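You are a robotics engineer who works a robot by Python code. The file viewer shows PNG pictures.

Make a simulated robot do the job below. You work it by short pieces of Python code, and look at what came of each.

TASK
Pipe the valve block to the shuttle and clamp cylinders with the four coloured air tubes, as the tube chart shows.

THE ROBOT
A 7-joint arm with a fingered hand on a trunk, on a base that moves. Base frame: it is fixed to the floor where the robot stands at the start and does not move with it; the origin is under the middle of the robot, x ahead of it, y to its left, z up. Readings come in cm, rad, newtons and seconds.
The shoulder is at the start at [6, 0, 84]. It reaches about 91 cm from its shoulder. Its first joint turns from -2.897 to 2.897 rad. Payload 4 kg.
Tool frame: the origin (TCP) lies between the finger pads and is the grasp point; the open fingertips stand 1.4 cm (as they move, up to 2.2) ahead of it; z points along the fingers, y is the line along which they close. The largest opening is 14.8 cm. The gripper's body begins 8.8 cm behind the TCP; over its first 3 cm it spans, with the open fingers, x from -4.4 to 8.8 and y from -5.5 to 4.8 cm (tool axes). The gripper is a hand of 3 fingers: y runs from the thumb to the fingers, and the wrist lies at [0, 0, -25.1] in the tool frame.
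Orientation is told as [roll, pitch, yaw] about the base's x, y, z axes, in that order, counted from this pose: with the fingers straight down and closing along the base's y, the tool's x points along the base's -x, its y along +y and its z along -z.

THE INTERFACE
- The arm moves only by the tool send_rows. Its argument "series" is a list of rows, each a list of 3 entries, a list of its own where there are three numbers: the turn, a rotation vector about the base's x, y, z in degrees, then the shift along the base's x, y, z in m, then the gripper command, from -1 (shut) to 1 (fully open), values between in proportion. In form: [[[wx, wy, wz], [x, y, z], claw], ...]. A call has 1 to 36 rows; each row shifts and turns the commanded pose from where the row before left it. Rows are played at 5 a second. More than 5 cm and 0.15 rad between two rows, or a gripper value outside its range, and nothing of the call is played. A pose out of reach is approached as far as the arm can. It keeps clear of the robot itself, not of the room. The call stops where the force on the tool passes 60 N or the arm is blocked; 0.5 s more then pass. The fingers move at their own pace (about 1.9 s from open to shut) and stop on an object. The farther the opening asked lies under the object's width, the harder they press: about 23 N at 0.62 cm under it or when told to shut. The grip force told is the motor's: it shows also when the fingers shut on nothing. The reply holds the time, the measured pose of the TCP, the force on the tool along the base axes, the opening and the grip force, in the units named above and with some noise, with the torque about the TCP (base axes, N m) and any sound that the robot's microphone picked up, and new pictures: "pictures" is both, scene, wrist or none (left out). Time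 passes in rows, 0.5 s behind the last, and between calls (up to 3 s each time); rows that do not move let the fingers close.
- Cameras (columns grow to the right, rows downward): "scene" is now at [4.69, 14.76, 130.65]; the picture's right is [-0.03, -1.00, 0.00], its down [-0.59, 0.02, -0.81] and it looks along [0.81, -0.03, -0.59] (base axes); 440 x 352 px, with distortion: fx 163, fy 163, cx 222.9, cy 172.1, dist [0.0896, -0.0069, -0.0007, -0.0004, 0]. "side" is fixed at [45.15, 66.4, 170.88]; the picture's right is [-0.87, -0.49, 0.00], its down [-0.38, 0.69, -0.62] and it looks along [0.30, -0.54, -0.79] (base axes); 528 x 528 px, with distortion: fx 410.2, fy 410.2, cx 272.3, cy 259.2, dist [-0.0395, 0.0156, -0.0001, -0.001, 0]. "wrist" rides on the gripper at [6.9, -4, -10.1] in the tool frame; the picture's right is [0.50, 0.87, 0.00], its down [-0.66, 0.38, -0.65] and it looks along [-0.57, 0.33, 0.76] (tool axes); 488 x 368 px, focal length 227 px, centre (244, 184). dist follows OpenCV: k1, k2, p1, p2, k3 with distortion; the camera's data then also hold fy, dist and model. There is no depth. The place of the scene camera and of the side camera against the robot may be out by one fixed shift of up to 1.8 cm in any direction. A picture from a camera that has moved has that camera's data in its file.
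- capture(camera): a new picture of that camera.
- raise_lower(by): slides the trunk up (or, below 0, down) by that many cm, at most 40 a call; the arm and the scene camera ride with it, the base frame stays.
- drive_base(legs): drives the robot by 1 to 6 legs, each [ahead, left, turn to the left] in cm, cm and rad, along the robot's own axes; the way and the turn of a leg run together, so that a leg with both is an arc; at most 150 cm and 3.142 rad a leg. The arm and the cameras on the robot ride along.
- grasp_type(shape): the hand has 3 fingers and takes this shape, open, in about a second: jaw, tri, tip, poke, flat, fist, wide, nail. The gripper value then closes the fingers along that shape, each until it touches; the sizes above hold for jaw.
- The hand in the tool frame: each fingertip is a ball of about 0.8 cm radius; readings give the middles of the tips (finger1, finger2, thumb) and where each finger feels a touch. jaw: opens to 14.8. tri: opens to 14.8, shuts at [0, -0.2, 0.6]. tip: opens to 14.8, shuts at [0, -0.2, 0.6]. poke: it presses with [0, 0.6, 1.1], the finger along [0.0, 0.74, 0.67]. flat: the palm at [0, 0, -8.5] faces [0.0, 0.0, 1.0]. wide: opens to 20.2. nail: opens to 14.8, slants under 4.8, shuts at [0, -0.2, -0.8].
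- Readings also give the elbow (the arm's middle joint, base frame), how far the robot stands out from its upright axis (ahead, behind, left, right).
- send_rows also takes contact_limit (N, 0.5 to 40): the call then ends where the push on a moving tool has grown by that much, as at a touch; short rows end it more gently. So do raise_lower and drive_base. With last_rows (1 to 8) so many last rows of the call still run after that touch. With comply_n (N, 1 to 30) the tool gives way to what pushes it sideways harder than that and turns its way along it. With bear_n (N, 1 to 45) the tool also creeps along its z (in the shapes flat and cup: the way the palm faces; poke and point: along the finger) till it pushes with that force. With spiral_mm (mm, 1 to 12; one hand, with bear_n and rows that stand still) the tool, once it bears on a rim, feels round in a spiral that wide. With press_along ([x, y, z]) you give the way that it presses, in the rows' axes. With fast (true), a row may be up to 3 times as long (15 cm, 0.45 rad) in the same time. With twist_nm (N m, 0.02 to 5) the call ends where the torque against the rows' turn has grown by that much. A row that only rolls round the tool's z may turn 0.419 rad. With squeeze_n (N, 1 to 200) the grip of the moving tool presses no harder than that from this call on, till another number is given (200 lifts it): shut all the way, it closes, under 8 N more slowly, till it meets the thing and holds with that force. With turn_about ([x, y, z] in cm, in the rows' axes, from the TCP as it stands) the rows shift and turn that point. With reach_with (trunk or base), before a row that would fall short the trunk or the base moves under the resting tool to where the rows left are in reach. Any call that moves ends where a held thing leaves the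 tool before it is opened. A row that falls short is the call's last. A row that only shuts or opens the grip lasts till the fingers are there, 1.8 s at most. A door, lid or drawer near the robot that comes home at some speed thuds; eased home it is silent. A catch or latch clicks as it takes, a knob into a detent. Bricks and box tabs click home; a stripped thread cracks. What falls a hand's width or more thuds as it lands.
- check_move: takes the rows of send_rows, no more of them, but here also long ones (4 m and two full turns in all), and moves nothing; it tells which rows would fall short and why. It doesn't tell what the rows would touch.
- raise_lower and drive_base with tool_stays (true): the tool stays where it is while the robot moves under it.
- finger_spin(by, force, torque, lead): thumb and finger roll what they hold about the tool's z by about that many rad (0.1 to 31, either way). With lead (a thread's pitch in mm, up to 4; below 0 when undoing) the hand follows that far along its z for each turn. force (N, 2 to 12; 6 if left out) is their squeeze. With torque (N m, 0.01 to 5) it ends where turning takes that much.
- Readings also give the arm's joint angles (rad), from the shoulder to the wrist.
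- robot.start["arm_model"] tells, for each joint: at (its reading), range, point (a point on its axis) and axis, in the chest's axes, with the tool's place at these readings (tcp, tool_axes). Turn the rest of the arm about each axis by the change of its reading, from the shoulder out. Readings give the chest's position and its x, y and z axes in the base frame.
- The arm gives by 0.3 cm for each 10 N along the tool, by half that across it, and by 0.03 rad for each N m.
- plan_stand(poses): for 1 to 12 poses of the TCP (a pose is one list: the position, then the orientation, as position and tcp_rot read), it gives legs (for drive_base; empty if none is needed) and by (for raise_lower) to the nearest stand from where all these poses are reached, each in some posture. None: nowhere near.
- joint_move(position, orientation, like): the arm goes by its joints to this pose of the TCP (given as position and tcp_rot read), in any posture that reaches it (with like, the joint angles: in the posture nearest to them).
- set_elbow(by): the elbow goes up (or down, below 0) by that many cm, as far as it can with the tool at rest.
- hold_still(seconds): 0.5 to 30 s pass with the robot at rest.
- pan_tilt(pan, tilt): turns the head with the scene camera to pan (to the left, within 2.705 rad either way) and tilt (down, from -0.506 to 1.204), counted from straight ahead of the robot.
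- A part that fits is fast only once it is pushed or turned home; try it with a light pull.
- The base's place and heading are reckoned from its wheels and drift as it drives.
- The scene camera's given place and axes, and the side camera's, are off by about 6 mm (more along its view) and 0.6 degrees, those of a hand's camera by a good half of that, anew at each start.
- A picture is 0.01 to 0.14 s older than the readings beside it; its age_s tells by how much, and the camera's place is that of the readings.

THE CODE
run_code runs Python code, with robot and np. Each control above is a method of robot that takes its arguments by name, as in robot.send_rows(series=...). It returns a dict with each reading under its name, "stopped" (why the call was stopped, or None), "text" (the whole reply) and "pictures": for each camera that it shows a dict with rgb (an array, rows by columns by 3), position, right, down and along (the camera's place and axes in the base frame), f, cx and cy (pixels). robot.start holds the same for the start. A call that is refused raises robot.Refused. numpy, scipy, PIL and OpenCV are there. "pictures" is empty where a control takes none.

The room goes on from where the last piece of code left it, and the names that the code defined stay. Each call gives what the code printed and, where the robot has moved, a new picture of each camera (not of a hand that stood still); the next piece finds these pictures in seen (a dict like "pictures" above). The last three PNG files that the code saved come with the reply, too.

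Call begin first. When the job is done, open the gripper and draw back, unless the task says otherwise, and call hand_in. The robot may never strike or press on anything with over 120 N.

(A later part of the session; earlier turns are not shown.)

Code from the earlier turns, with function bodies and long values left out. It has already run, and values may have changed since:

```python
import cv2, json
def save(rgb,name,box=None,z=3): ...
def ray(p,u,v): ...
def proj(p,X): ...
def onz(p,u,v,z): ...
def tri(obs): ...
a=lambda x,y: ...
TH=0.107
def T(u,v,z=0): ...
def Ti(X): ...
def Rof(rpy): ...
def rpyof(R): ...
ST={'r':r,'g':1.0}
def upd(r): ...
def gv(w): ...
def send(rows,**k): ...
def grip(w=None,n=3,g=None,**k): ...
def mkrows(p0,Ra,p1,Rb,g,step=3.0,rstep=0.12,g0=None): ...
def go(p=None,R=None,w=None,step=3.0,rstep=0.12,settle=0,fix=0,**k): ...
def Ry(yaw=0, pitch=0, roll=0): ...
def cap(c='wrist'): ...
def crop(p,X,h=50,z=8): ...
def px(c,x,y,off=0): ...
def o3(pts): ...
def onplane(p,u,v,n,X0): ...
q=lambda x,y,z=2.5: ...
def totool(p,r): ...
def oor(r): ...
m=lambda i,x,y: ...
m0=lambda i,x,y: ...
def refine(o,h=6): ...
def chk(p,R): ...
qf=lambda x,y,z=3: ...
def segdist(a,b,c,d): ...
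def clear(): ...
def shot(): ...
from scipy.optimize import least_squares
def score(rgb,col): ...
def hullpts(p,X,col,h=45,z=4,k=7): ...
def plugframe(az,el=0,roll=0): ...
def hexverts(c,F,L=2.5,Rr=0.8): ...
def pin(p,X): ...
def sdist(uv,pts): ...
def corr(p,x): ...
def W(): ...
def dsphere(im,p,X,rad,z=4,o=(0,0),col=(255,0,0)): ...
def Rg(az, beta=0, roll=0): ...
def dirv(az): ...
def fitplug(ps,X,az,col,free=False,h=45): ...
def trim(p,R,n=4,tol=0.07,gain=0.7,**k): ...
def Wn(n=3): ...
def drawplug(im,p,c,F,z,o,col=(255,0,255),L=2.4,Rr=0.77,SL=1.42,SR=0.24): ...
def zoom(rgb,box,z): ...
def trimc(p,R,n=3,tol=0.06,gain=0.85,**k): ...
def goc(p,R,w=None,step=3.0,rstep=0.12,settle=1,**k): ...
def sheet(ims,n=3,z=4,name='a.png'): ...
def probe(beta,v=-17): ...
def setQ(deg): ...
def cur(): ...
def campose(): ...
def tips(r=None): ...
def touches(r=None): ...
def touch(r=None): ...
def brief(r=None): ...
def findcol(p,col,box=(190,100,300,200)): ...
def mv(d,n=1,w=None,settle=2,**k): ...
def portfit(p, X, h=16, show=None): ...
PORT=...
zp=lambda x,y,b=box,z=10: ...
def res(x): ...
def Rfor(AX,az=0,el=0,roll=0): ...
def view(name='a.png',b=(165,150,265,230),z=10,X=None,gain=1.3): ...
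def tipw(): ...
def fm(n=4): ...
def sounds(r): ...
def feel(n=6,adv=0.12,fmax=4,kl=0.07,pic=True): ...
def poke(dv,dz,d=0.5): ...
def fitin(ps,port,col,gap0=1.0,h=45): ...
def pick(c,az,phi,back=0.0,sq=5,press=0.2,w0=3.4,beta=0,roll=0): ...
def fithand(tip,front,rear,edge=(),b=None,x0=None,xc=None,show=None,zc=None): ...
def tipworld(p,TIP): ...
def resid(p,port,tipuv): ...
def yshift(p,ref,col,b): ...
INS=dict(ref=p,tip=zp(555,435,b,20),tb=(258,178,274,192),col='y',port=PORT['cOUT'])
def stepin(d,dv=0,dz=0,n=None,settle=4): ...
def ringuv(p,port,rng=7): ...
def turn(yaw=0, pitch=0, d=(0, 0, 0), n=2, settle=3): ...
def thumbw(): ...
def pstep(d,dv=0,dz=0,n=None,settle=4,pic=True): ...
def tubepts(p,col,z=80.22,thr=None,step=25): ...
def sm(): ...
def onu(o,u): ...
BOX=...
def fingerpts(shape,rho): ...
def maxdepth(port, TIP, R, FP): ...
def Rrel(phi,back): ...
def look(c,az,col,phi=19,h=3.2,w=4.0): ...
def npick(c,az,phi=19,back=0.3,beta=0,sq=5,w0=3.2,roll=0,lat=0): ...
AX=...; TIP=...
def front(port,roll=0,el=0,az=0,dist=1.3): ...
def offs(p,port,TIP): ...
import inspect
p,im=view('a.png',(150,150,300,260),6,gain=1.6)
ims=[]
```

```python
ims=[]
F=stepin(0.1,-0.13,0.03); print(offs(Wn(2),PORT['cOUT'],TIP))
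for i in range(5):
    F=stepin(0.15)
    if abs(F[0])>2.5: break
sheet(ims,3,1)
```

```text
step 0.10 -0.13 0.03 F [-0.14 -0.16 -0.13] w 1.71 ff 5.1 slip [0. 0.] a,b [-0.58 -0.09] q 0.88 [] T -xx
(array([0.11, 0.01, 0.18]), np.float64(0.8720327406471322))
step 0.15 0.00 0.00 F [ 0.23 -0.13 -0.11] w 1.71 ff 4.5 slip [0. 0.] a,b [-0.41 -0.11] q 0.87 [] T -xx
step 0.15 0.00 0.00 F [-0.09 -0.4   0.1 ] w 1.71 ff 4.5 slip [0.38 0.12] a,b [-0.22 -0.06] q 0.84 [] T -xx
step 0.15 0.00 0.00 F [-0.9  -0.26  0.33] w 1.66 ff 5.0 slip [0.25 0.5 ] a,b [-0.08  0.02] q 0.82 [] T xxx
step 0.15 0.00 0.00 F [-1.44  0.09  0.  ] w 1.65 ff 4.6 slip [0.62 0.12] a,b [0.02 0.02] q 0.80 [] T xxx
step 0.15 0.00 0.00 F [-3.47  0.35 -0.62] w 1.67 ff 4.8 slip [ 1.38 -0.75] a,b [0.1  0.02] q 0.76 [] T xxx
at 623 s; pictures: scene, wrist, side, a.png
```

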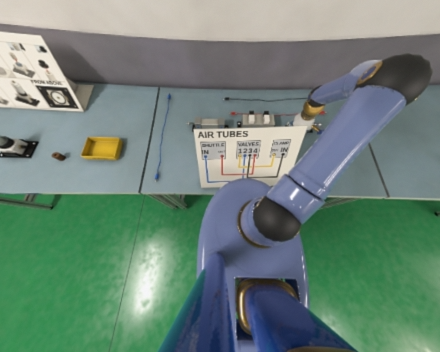

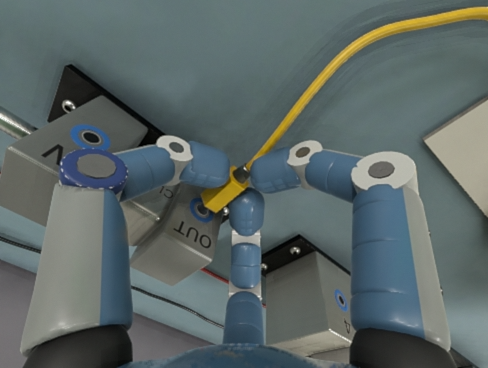

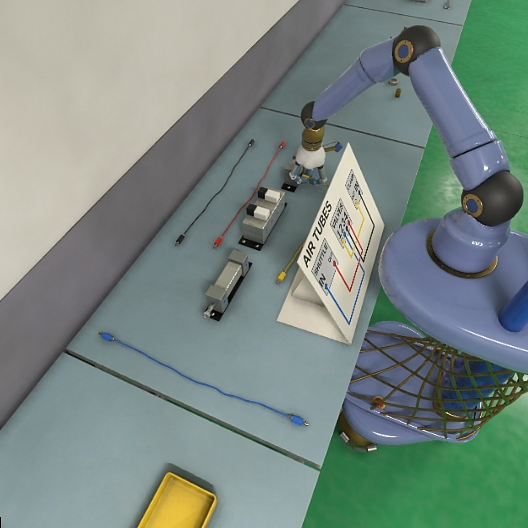

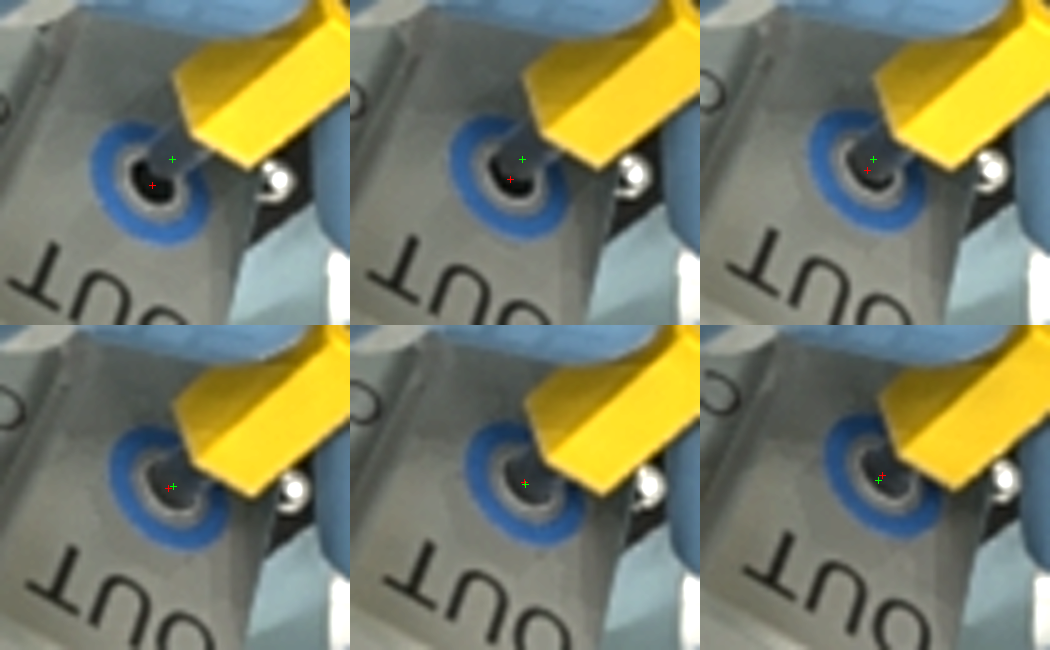

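```python
ims=[]
r=grip(0.6,n=3,squeeze_n=12); brief()
F=stepin(0.0,n=1)
for i in range(5):
    F=stepin(0.12)
    if abs(F[0])>11: break
sheet(ims,3,1)
```

```text
uvz [ 80.66 -36.71  83.65] F [-3.08 -0.33 -0.71] w 1.18 ff 11.7 clr 10.8 []
step 0.00 0.00 0.00 F [-3.13 -0.66 -0.37] w 1.06 ff 11.8 slip [ 1.88 -1.  ] a,b [ 0.07 -0.01] q 0.78 [] T xxx
step 0.12 0.00 0.00 F [-3.53 -0.25 -0.66] w 1.06 ff 12.5 slip [ 2.12 -0.88] a,b [ 0.03 -0.05] q 0.78 [] T xxx
step 0.12 0.00 0.00 F [-6.93 -0.76 -0.66] w 1.05 ff 11.9 slip [ 2.25 -0.88] a,b [ 0.06 -0.06] q 0.77 [] T xxx
step 0.12 0.00 0.00 F [-7.41 -1.   -0.39] w 1.04 ff 12.3 slip [ 2.12 -1.25] a,b [0.26 0.01] q 0.70 [] T xxx
step 0.12 0.00 0.00 F [-6.73 -1.19  0.82] w 1.04 ff 11.8 slip [ 2.25 -1.12] a,b [ 0.32 -0.02] q 0.67 [] T xxx
step 0.12 0.00 0.00 F [-7.77 -0.68  0.41] w 1.04 ff 12.0 slip [ 2.62 -1.  ] a,b [ 0.33 -0.02] q 0.66 [] T xxx
at 631 s; pictures: scene, wrist, side, a.png
```

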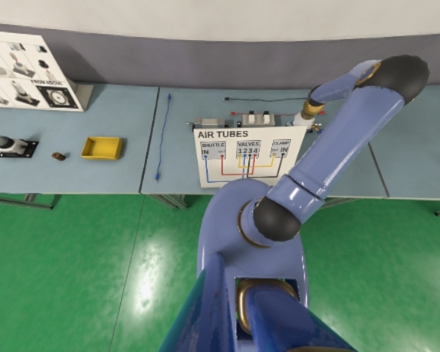

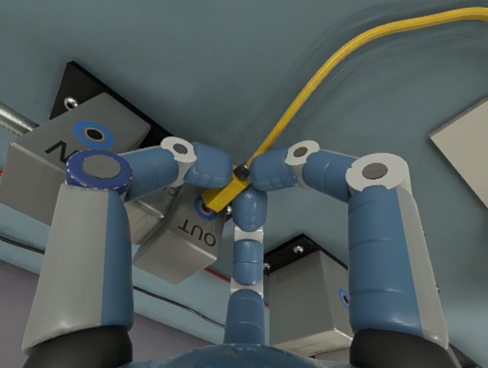

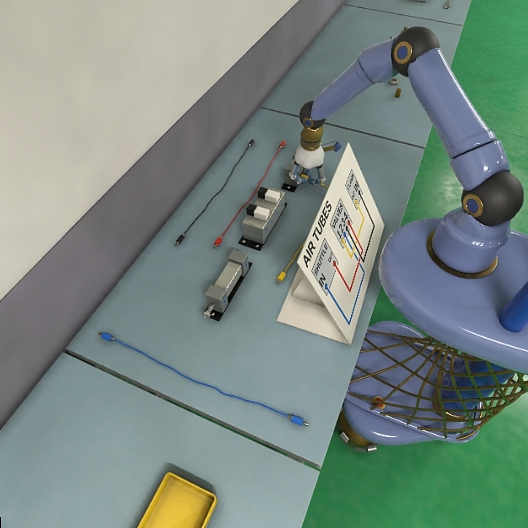

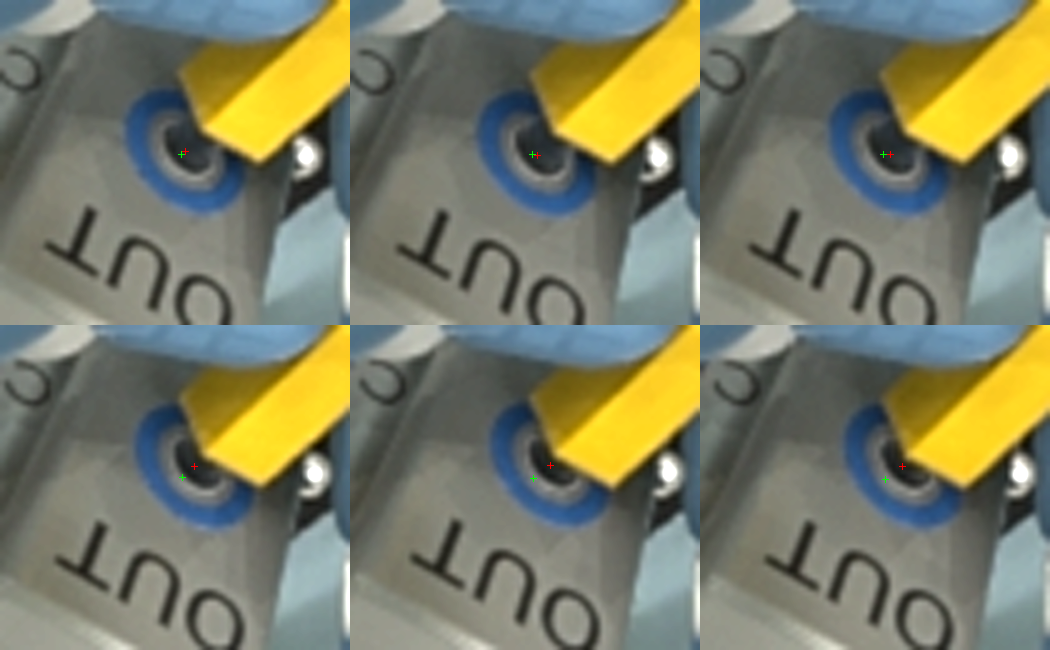

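```python
ims=[]
for i in range(6):
    F=stepin(0.15)
    if abs(F[0])>13: break
sheet(ims,3,1); brief(); touch()
```

```text
step 0.15 0.00 0.00 F [-10.59  -0.73   0.31] w 1.02 ff 12.1 slip [ 3. -1.] a,b [ 0.33 -0.04] q 0.66 [] T xxx
step 0.15 0.00 0.00 F [-14.38  -0.27   0.56] w 1.02 ff 12.1 slip [ 4.   -0.88] a,b [ 0.33 -0.09] q 0.66 [] T xxx
uvz [ 81.   -36.86  83.56] F [-14.38  -0.27   0.56] w 1.02 ff 12.1 clr 11.0 []
   tips [[0.0, -1.32, -0.79], [1.13, 0.13, -0.78], [-1.33, 0.72, -0.81]] touch [[-0.44, -0.77, -0.07], [0.48, 0.24, -0.24], [-0.84, 0.64, -0.47]]
at 633 s; pictures: scene, wrist, side, a.png
```

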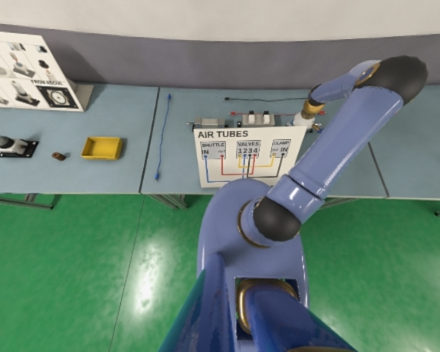

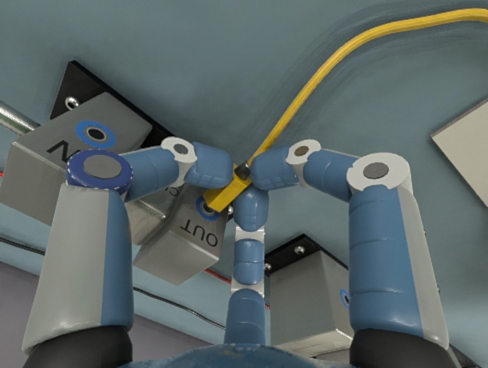

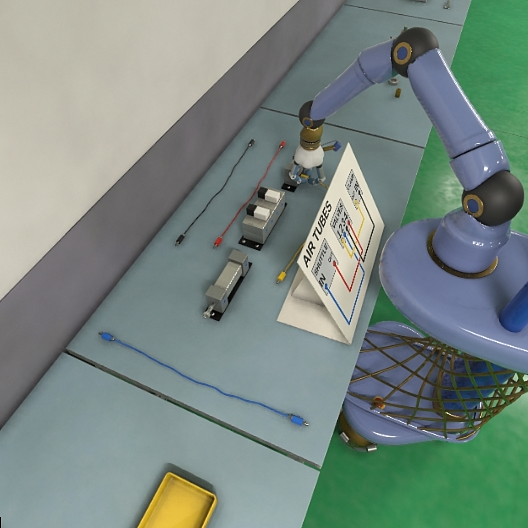

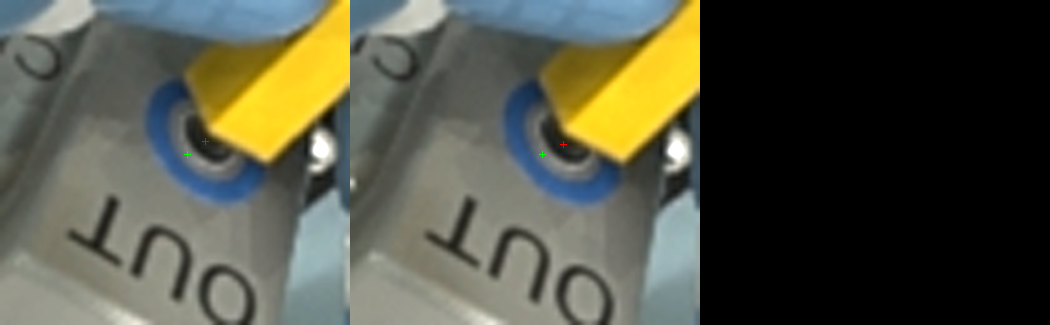

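```python
ims=[]
F=stepin(-0.3)
p=Wn(3)
c_,F_=fitin([p],PORT['cOUT'],'y',0.85)
c0,F0=fitin([INS['ref']],PORT['cOUT']-T(1.28+1.45,0.09,-0.22)*1.0,'y',0.0)
b=(170,150,280,240); z=8
im=np.clip(zoom(p['rgb'],b,z)*1.5,0,255).astype(np.uint8); im0=np.clip(zoom(INS['ref']['rgb'],b,z)*1.5,0,255).astype(np.uint8)
save(np.hstack([im0,im]),'a.png',None,1)
```

```text
step -0.30 0.00 0.00 F [-7.11 -1.3   0.63] w 1.01 ff 11.5 slip [ 3.38 -0.88] a,b [ 0.35 -0.05] q 0.66 [] T xxx
gap 0.42 az -2.9 el 18.2 roll 54.3 off -0.01 -0.01 rms 1.25 centre [ 82.52 -36.96  83.74]
gap 0.32 az 4.0 el -7.8 roll -0.6 off 0.02 0.00 rms 0.29 centre [ 79.82 -37.21  84.68]
at 634 s; pictures: scene, wrist, side, a.png
```

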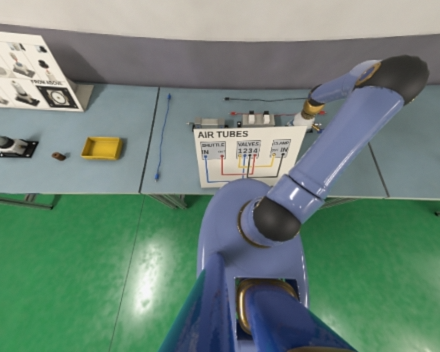

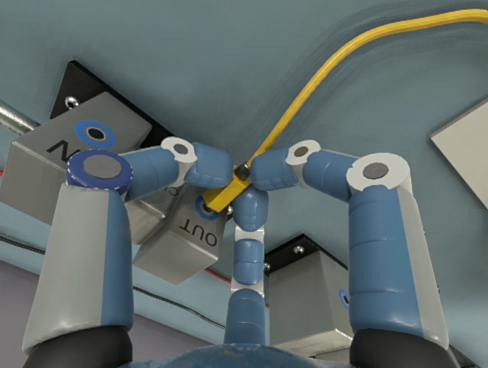

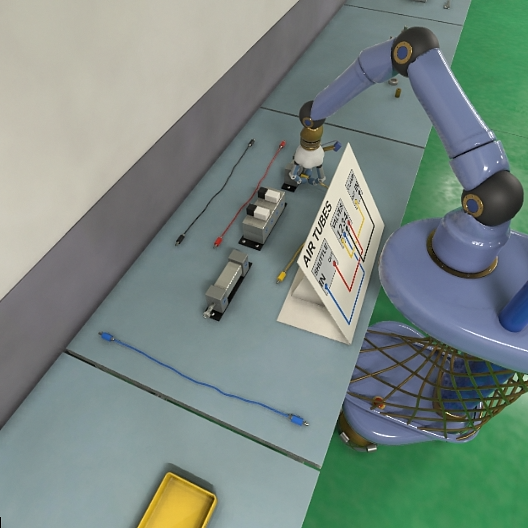

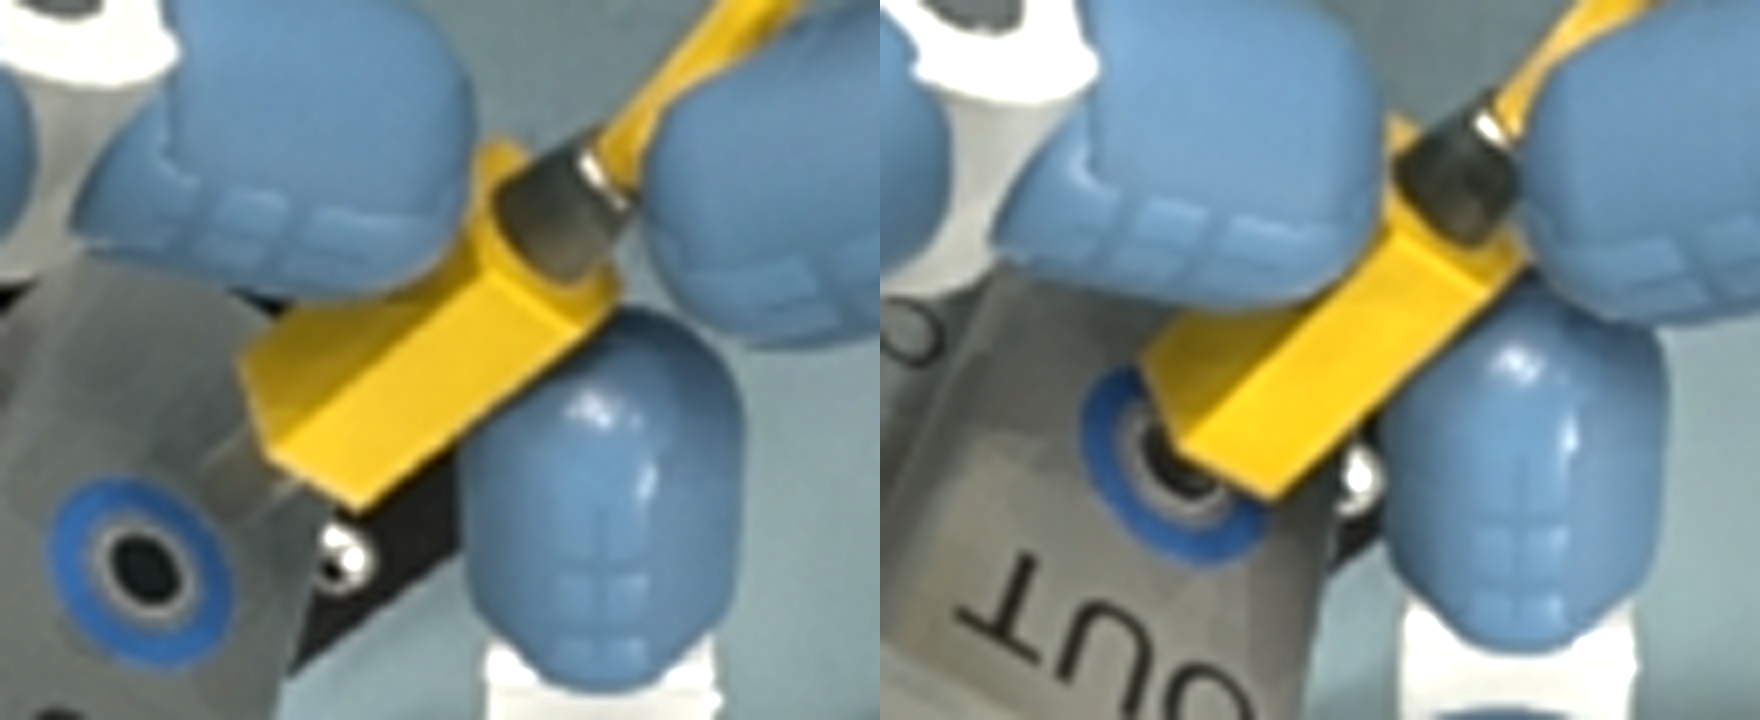

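```python
def fclear(shape='nail',verbose=True):
    tp=tips(); ang=np.degrees(np.arctan2(tp[:,1],tp[:,0]))%360
    rho=[np.hypot(*tp[np.argmin(abs((ang-a+180)%360-180)),:2]) for a in (30,150,270)]
    FP=fingerpts(shape,rho); P0,Ra=campose(); X=np.array([Ti(P0+Ra@x) for x in FP[:,:3]]); out=[]
    for k in range(3):
        s=slice(27*k,27*k+27); best=(9,)
        for j,b_ in enumerate(BOX):
            d=np.linalg.norm(np.maximum(0,np.maximum(np.array(b_[0::2])-X[s],X[s]-np.array(b_[1::2]))),axis=1)-FP[s,3]
            if d.min()<best[0]: best=(round(float(d.min()),2),j,int(d.argmin()),X[s][d.argmin()])
        out.append(best)
    if verbose: print(out)
    return out
fclear()
print(ST['r']['text'])
s=cap('side'); c=pin(s,PORT['cOUT'])[0].astype(int)
save(s['rgb'],'a.png',(c[0]-40,c[1]-40,c[0]+40,c[1]+30),10)
```

```text
[(0.03, 3, 7, array([ 83.34, -34.77,  84.8 ])), (1.22, 4, 15, array([ 82.02, -41.63,  87.62])), (3.41, 3, 0, array([ 79.81, -36.42,  84.31]))]
clock: 634.2
position: [84.42, -27.99, 83.59]
tcp_rot: [-0.094, -0.001, 0.307]
force: [-7.3, -2.5, 0.0]
mean force: [-6.93, -2.05, 0.63]
wrist_torque: [0.0, -0.01, -0.09]
grip_width: 1.01
finger_force: 11.5
shape: nail
fingertips: [[1.14, 0.66, -0.79], [-0.68, 0.91, -0.78], [0.04, -1.51, -0.81]]
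touch: [[0.82, 0.1, -0.1], [-0.44, 0.32, -0.26], [-0.1, -1.01, -0.38]]
joint angles: [0.7, 0.958, 0.332, 1.585, -0.588, 0.644, -1.803]
elbow: [61.03, -23.26, 131.87]
joints allow a turn about the tool's z of: [5.934, -1.571]
trunk travel left (down, up): [-58.7, 0.3]
robot x, y, heading: [29.63, -8.51, 0.11]
stands out: [57.3, 29.9, 32.9, 31.9]
chest position: [29.94, -8.51, 115.17]
chest axes: [[0.9941, 0.1089, 0.0005], [-0.1089, 0.9941, 0.0001], [-0.0005, -0.0002, 1.0]]
head pan, tilt: [-0.002, 1.199]
at 634 s; pictures: a.png
```

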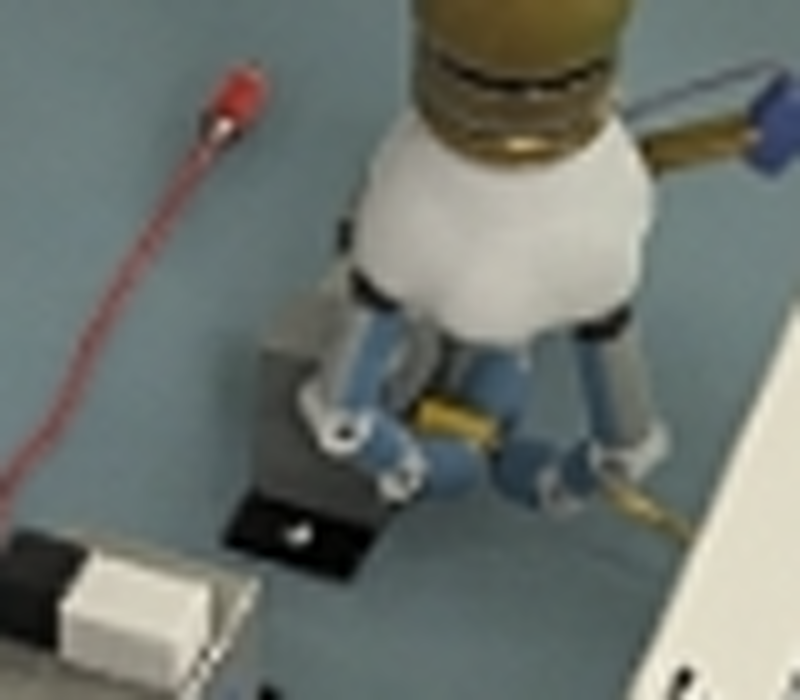

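```python
TIPB=TIP-AX*0.8
ims=[]
r=turn(yaw=-4); print(Ti(r['mean force']), r['wrist_torque'])
for i in range(7):
    F=stepin(0.12); print('    tq',ST['r']['wrist_torque'])
    if abs(F[0])>19: break
sheet(ims,4,1); brief(); touch()
```

```text
[-6.39 -2.51  0.54] [-0.04, -0.04, -0.07]
step 0.12 0.00 0.00 F [-8.87 -2.77  0.86] w 1.05 ff 12.0 slip [ 3.62 -0.75] a,b [ 0.36 -0.05] q 0.65 [] T xxx
    tq [-0.02, -0.02, -0.04]
step 0.12 0.00 0.00 F [-12.85  -1.6    0.41] w 1.01 ff 11.9 slip [ 4.38 -0.75] a,b [ 0.38 -0.05] q 0.64 [] T xxx
    tq [0.02, -0.06, -0.08]
step 0.12 0.00 0.00 F [-15.17  -2.76   1.04] w 1.01 ff 12.3 slip [ 4.38 -1.  ] a,b [ 0.38 -0.06] q 0.64 [] T xxx
    tq [0.01, -0.07, -0.1]
step 0.12 0.00 0.00 F [-15.63  -2.25   0.86] w 1.01 ff 12.3 slip [ 4.62 -0.88] a,b [ 0.39 -0.09] q 0.63 [] T xxx
    tq [0.02, -0.06, -0.1]
step 0.12 0.00 0.00 F [-17.5   -2.94   1.54] w 1.01 ff 11.8 slip [ 4.75 -1.  ] a,b [ 0.38 -0.1 ] q 0.63 [] T xxx
    tq [0.03, -0.05, -0.14]
step 0.12 0.00 0.00 F [-19.32  -3.39   1.42] w 1.02 ff 12.3 slip [ 5.   -1.12] a,b [ 0.38 -0.09] q 0.63 [] T xxx
    tq [0.01, -0.05, -0.17]
uvz [ 81.2  -36.58  83.53] F [-19.32  -3.39   1.42] w 1.02 ff 12.3 clr 11.2 []
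   tips [[0.03, -1.35, -0.77], [1.09, 0.02, -0.91], [-1.33, 0.72, -0.81]] touch [[-0.37, -0.86, -0.06], [0.47, 0.23, -0.17], [-0.8, 0.66, -0.47]]
at 642 s; pictures: scene, wrist, side, a.png
```

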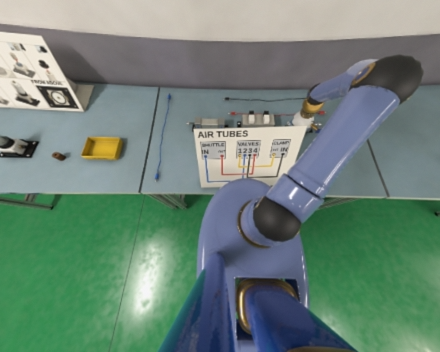

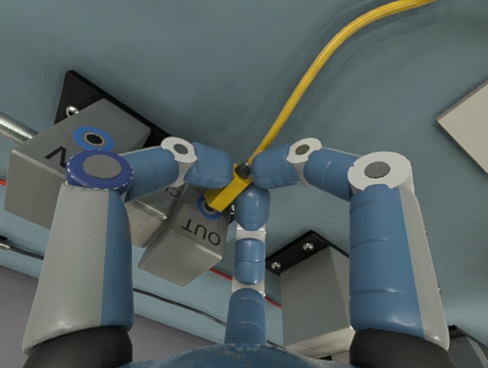

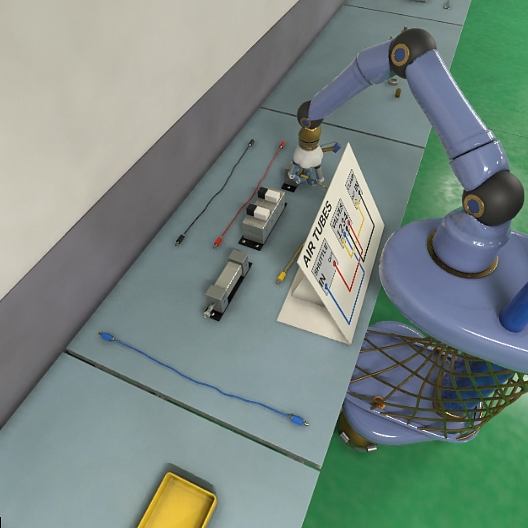

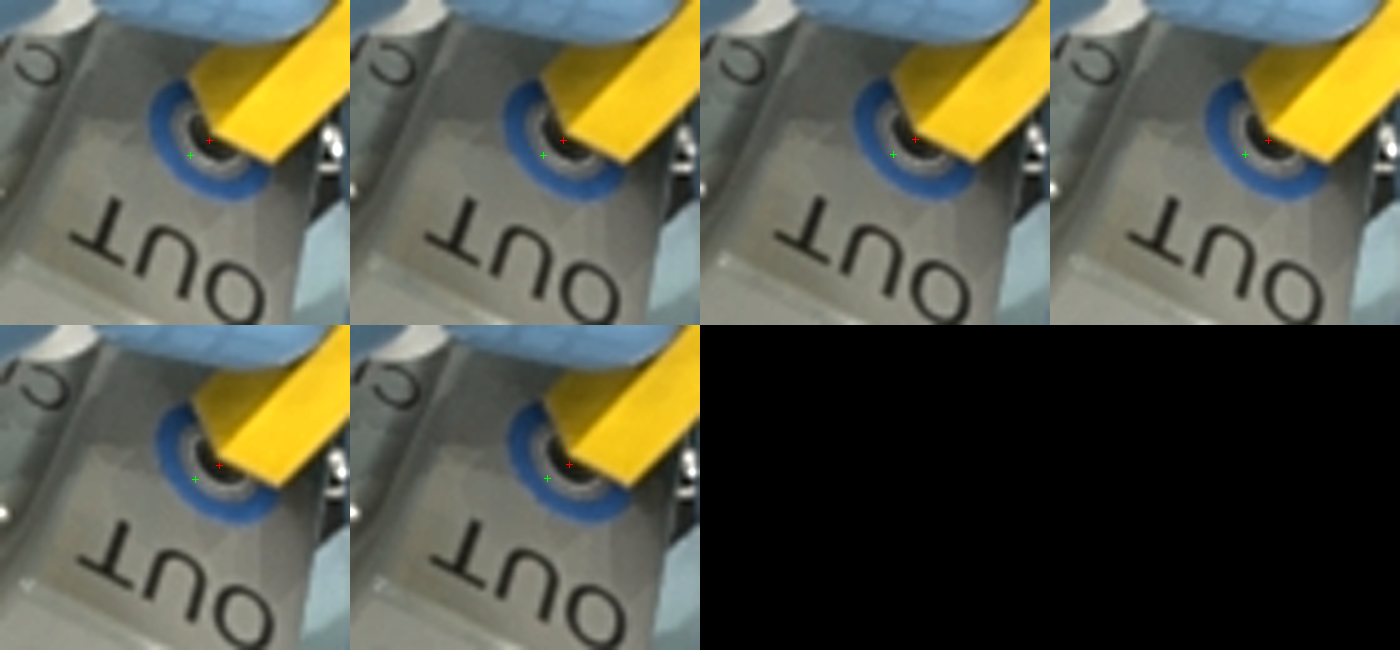

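```python
ims=[]
F=stepin(-0.6,n=3)
p=Wn(4)
b=(185,155,265,225); z=12
im=np.clip(zoom(p['rgb'],b,z)*1.5,0,255).astype(np.uint8); im0=np.clip(zoom(INS['ref']['rgb'],b,z)*1.5,0,255).astype(np.uint8)
save(im,'a.png',None,1); save(im0,'b.png',None,1); pcur=p
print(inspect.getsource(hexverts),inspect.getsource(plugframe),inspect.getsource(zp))
```

```text
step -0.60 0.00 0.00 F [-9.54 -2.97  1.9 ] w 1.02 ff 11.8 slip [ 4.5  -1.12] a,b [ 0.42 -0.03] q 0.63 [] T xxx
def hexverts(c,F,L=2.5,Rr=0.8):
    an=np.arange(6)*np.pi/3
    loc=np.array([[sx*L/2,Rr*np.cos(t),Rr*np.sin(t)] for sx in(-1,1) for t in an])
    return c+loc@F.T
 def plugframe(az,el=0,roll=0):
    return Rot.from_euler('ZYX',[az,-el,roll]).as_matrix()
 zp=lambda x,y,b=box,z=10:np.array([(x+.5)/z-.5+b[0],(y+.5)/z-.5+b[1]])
at 643 s; pictures: scene, wrist, side, a.png, b.png
```

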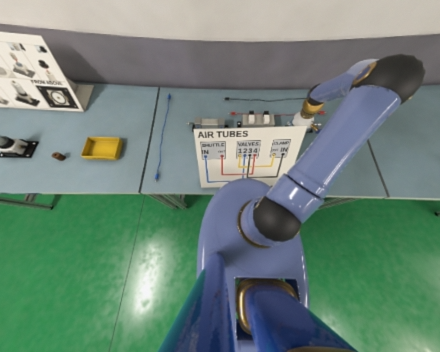

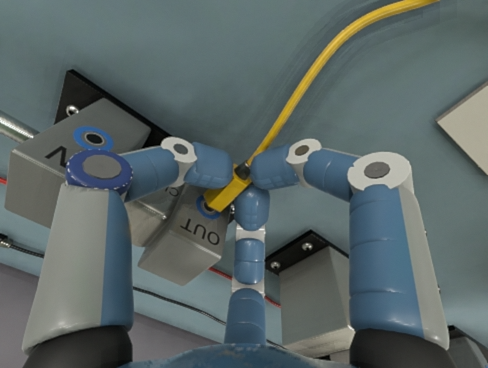

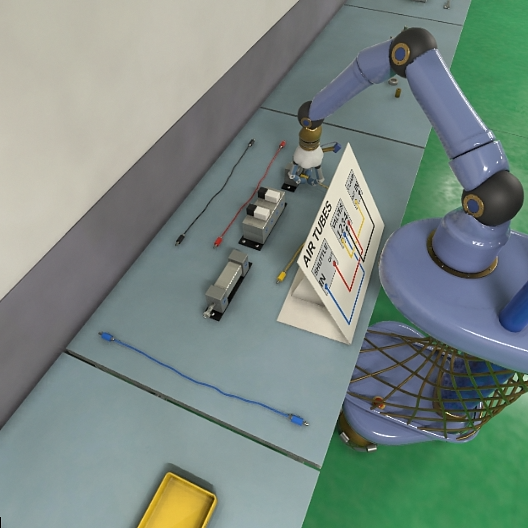

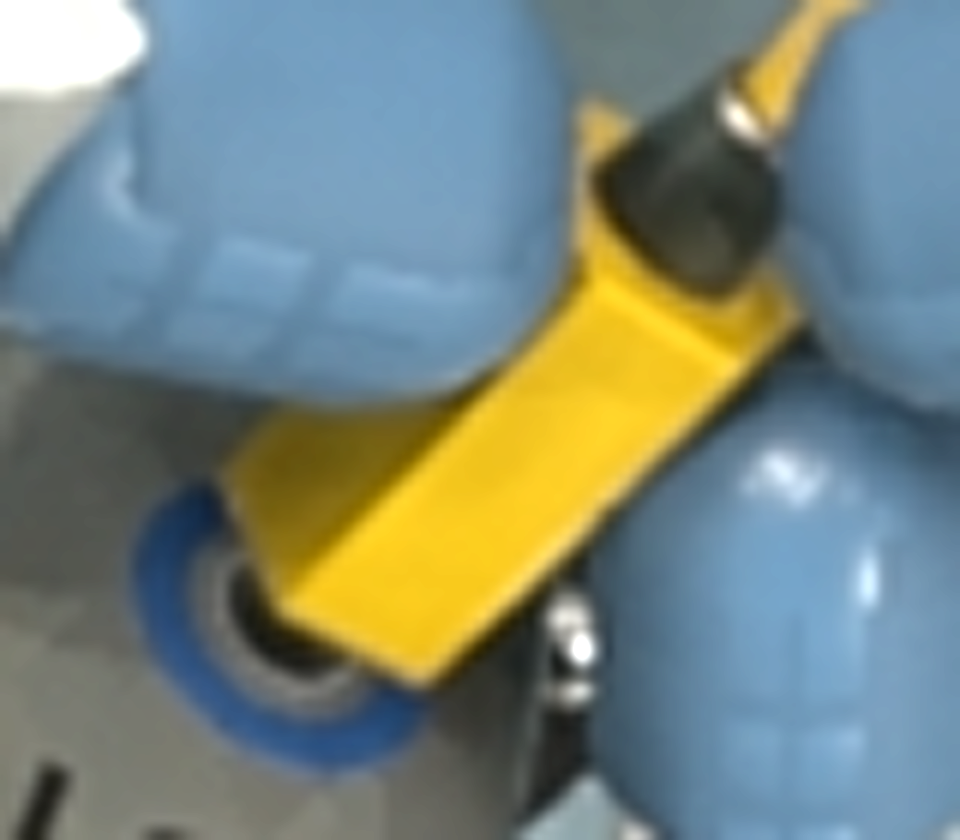

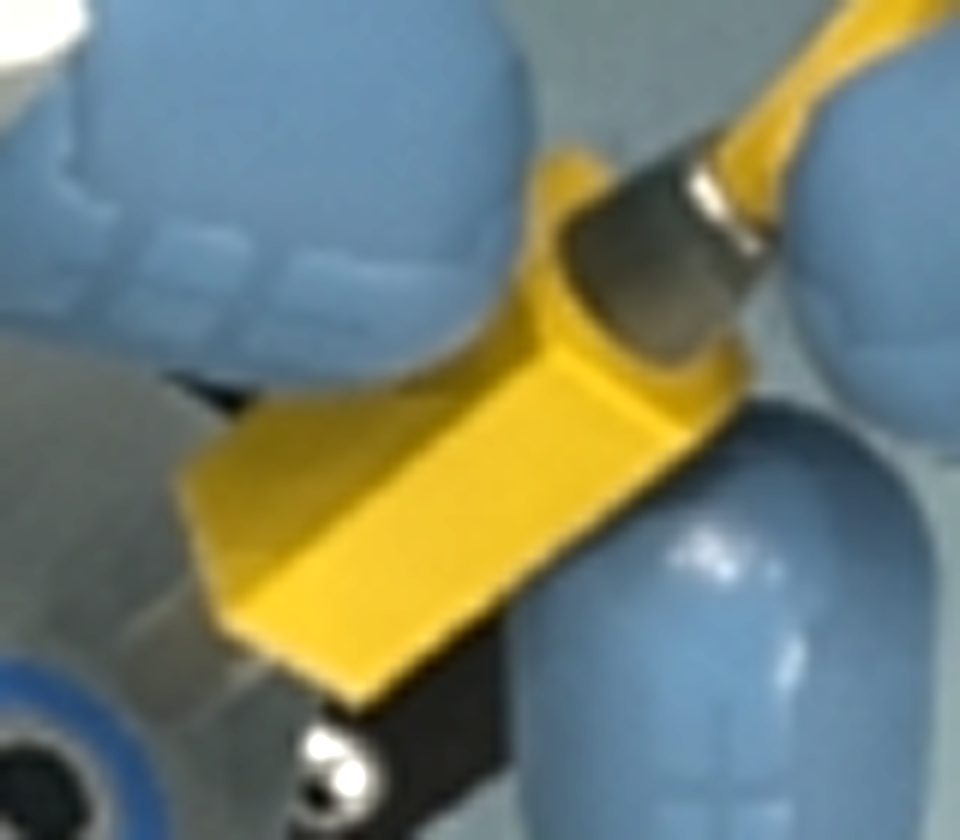

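```python
def fitc(p,front,rear,b,z,X0,port=None,wp=8):
    if port is not None:
        uv,qq=ringuv(p,port); o,d=ray(p,*uv); M=o+d*((port-o)@d)
    def res(x):
        F=plugframe(TH+x[3],x[4],x[5]); c_=x[:3]; V=pin(p,hexverts(c_,F,2.38,.77)); e=[]
        for pts,VV in((front,V[6:]),(rear,V[:6])):
            for q_ in pts:
                d=VV-zp(*q_,b,z); e+=list(d[np.argmin((d**2).sum(1))])
        if port is not None:
            e+=list(np.cross(M-c_,F[:,0])*wp)
        return np.array(e)
    s_=min([least_squares(res,np.r_[X0,0,0,r0]) for r0 in(-.3,0,.3)],key=lambda s:s.cost); x=s_.x; F=plugframe(TH+x[3],x[4],x[5])
    cov=np.linalg.inv(s_.jac.T@s_.jac)*0.35**2
    print('c',Ti(x[:3]),'az,el,roll',np.degrees(x[3:]),'+-',np.degrees(np.sqrt(np.diag(cov))[3:]),'rms %.2f'%np.sqrt(np.mean(s_.fun**2)), 'gap %.2f'%((M-x[:3])@F[:,0]-1.19) if port is not None else '')
    return x[:3],F
fr=[(222,478),(280,610),(428,684)]; re=[(592,280),(742,362),(802,315),(590,98)]
fr0=[(178,485),(225,628),(358,708)]; re0=[(550,347),(688,442),(752,372),(548,150)]
fitc(INS['ref'],fr0,re0,b,z,PORT['cOUT']-T(3.9,0,0))
fitc(pcur,fr,re,b,z,PORT['cOUT']-T(2,0,0))
fitc(pcur,fr,re,b,z,PORT['cOUT']-T(2,0,0),PORT['cOUT'])
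fitc(pcur,fr,re,b,z,PORT['cOUT']-T(2,0,0),PORT['cOUT']-[0,0,.15])
print(Ti(tipworld(INS['ref'],TIP)))
```

```text
c [ 80.05 -37.1   84.34] az,el,roll [ 0.08 -0.19 -7.05] +- [0.49 0.73 0.86] rms 0.37 
c [ 82.06 -37.03  84.29] az,el,roll [-0.1   3.28 -5.8 ] +- [0.47 0.76 0.85] rms 0.22 
c [ 82.13 -37.    84.2 ] az,el,roll [-0.4   3.5  -6.14] +- [0.45 0.76 0.84] rms 0.27 gap 0.74
c [ 82.17 -36.98  84.14] az,el,roll [-0.48  3.63 -6.22] +- [0.45 0.76 0.84] rms 0.32 gap 0.78
[ 82.67 -37.09  84.36]
at 643 s; pictures: none, as the robot has not moved
```

```python
TIPB=TIP-AX*1.0
r=turn(pitch=3,d=(0,-0.08,0.04)); print(Ti(r['mean force']), r['wrist_torque'])
ims=[]
F=stepin(0,n=1)
for i in range(5):
    F=stepin(0.1,np.clip(F[1]*0.03,-.08,.08),np.clip(F[2]*0.03,-.08,.08))
    if abs(F[0])>15: break
sheet(ims,3,1); brief(); touch()
```

```text
[-7.42 -1.91  0.27] [0.03, -0.03, -0.06]
Traceback (most recent call last):
  File "code102", line 5, in <module>
    F=stepin(0,n=1)
  File "code66", line 32, in stepin
    print('step %.2f %.2f %.2f'%(d,dv,dz),'F',F,'w',r['grip_width'],'ff',r['finger_force'],'slip',sh,'a,b',ab,'q %.2f'%qq,sounds(r),'T',''.join('-' if t is None else 'x' for t in touches(r)))
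                                                                                                                                                                                   ~~~~~~~^^^
  File "code34", line 17, in touches
    t=ast.literal_eval(re.sub(r'-(?=[,\]])','None',l[0][6:].strip()))
                       ^^^^^^
AttributeError: 'list' object has no attribute 'sub'
at 646 s; pictures: scene, wrist, side
```

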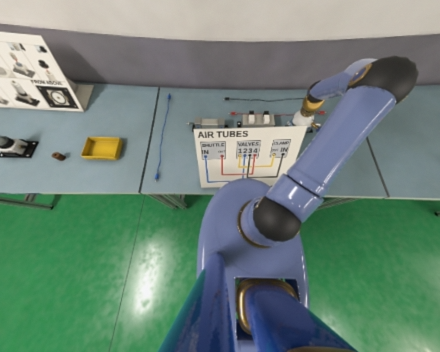

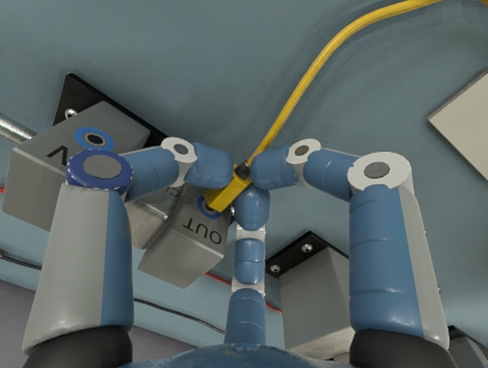

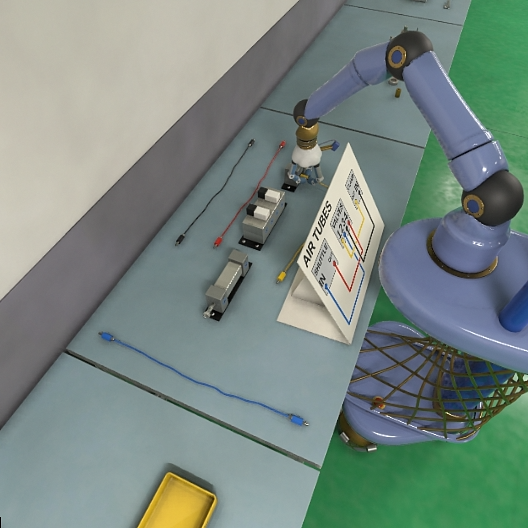

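```python
import re
ims=[]
F=stepin(0,n=1)
for i in range(6):
    F=stepin(0.1,np.clip(F[1]*0.04,-.08,.08),np.clip(F[2]*0.04,-.08,.08))
    if abs(F[0])>15: break
sheet(ims,4,1); brief(); touch()
```

```text
step 0.00 0.00 0.00 F [-7.91 -1.43  0.29] w 1.02 ff 12.3 slip [ 4.88 -0.88] a,b [ 0.43 -0.09] q 0.61 [] T xxx
step 0.10 -0.06 0.01 F [-9.02 -1.35  0.23] w 1.01 ff 11.8 slip [ 5.38 -0.62] a,b [ 0.47 -0.08] q 0.59 [] T xxx
step 0.10 -0.05 0.01 F [-10.6   -1.39   0.32] w 1.01 ff 11.7 slip [ 5.62 -0.62] a,b [ 0.48 -0.09] q 0.59 [] T xxx
step 0.10 -0.06 0.01 F [-12.43  -0.52   0.78] w 1.01 ff 12.0 slip [ 6.   -0.25] a,b [ 0.51 -0.19] q 0.58 [] T xxx
step 0.10 -0.02 0.03 F [-12.87  -0.65  -0.93] w 1.0 ff 12.3 slip [ 6.  -0.5] a,b [ 0.55 -0.16] q 0.55 [] T xxx
step 0.10 -0.03 -0.04 F [-15.31  -0.14   0.28] w 1.0 ff 11.7 slip [ 6.  -0.5] a,b [ 0.6  -0.23] q 0.55 [] T xxx
uvz [ 81.36 -36.85  83.74] F [-15.31  -0.14   0.28] w 1.0 ff 11.7 clr 11.9 []
   tips [[-0.01, -1.37, -0.73], [1.19, 0.03, -0.85], [-1.33, 0.72, -0.81]] touch [[-0.39, -0.86, -0.08], [0.56, 0.11, -0.18], [-0.84, 0.64, -0.5]]
at 652 s; pictures: scene, wrist, side, a.png
```

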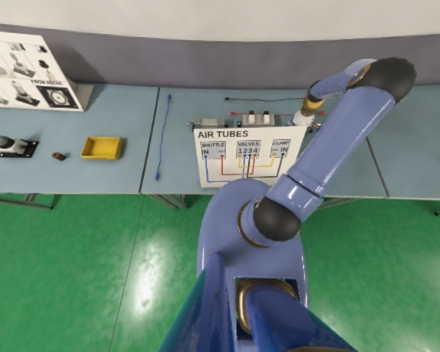

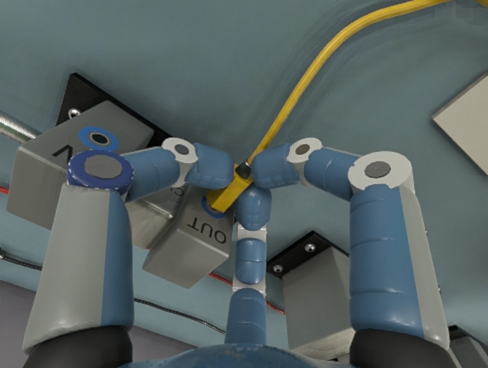

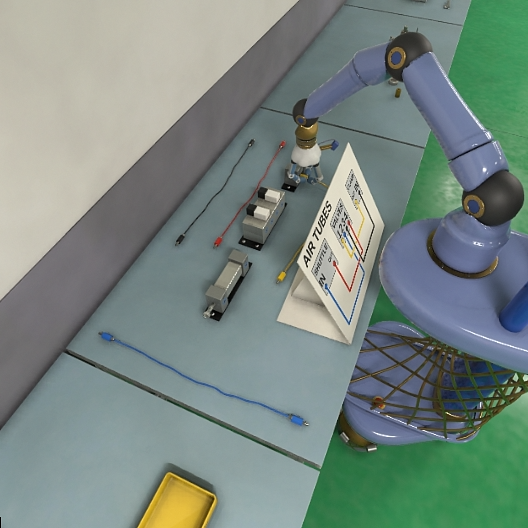

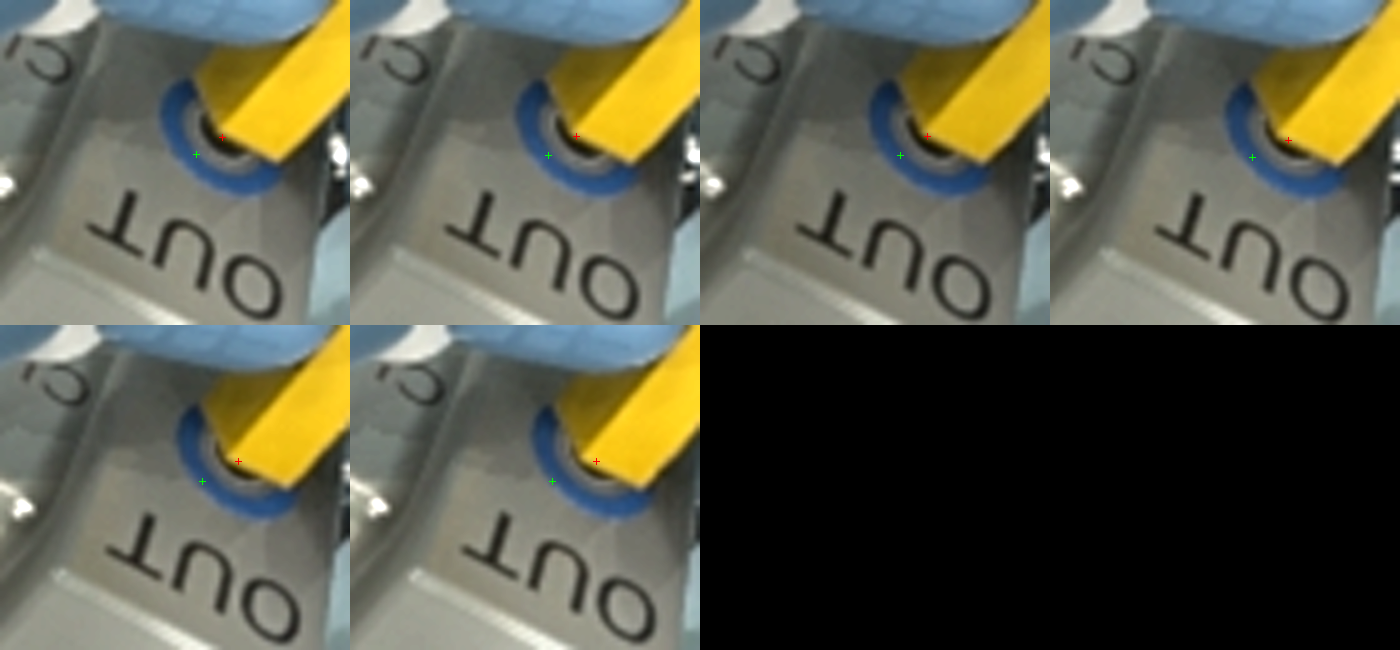

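```python
p=Wn(4); b=(190,155,280,235); z=11
im=np.clip(zoom(p['rgb'],b,z)*1.6,0,255).astype(np.uint8); save(im,'a.png',None,1); pcur=p; fclear()
print(ST['r']['wrist_torque'])
```

```text
[(-0.54, 3, 6, array([ 83.84, -35.1 ,  84.6 ])), (0.91, 4, 15, array([ 82.33, -41.7 ,  87.59])), (2.92, 3, 0, array([ 80.3 , -36.32,  84.38]))]
[0.02, -0.04, -0.13]
at 652 s; pictures: a.png
```

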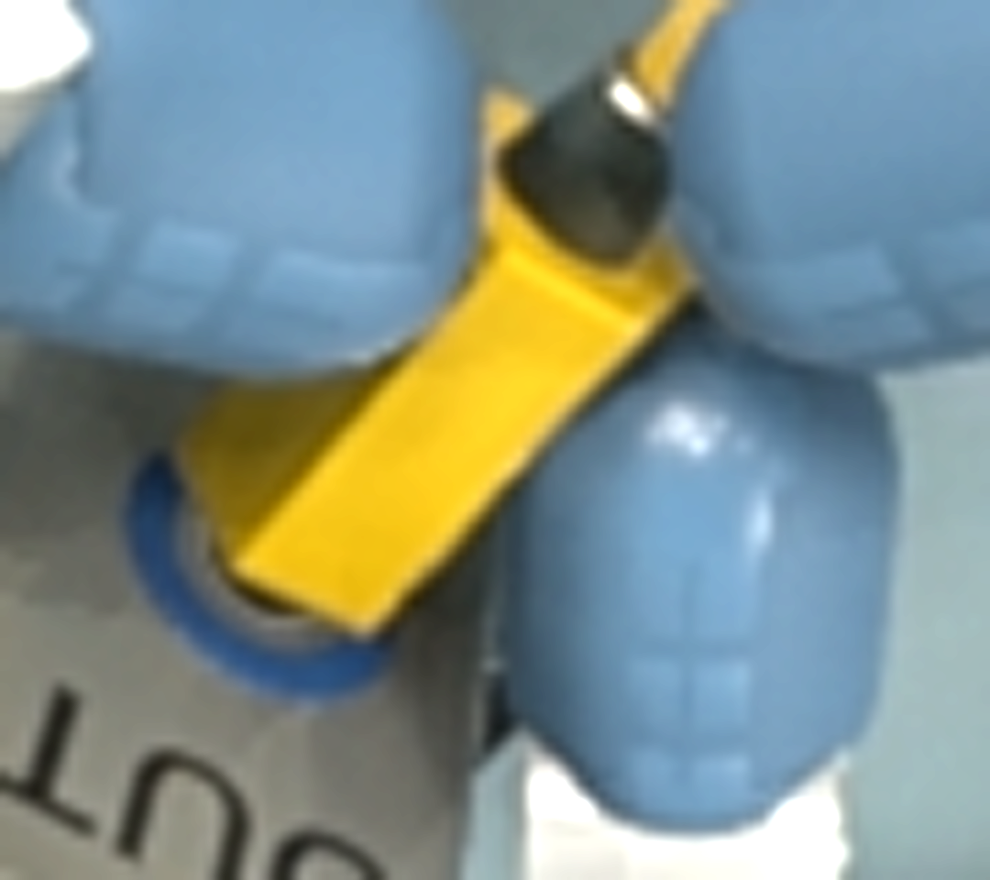

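```python
fr=[(175,445),(232,572),(372,635)]; rr_=[(500,255),(640,328),(693,282),(490,92)]
fitc(pcur,fr,rr_,b,z,PORT['cOUT']-T(2,0,0))
c_,F_=fitc(pcur,fr,rr_,b,z,PORT['cOUT']-T(2,0,0),PORT['cOUT'])
print(ringuv(pcur,PORT['cOUT']),pin(pcur,PORT['cOUT']))
im2=im.copy(); drawplug(im2,pcur,c_,F_,z,b[:2],SL=1.45)
uv,_=ringuv(pcur,PORT['cOUT']); o,d=ray(pcur,*uv); M=o+d*((PORT['cOUT']-o)@d)
t=np.linspace(0,2*np.pi,50)[:,None]
for rad in (0.3,0.88):
    q=pin(pcur,M+rad*(np.cos(t)*dirv(90)+np.sin(t)*np.array([0,0,1.]))); cv2.polylines(im2,[np.round((q-b[:2]+.5)*z-.5).astype(np.int32)],True,(255,0,0),1,cv2.LINE_AA)
q=pin(pcur,np.array([M+T(0,1.6,-3),M+T(0,1.6,2.7)])); cv2.polylines(im2,[np.round((q-b[:2]+.5)*z-.5).astype(np.int32)],False,(255,0,0),1,cv2.LINE_AA)
save(im2,'a.png',None,1)
```

```text
c [ 82.44 -37.22  84.14] az,el,roll [ 2.2   0.16 -6.29] +- [0.46 0.76 0.86] rms 0.34 
c [ 82.4  -37.24  84.19] az,el,roll [ 2.43  0.04 -5.98] +- [0.43 0.73 0.83] rms 0.34 gap 0.47
(array([213.91, 206.79]), np.float64(0.546117604981653)) [[215.21 207.69]]
at 652 s; pictures: a.png
```

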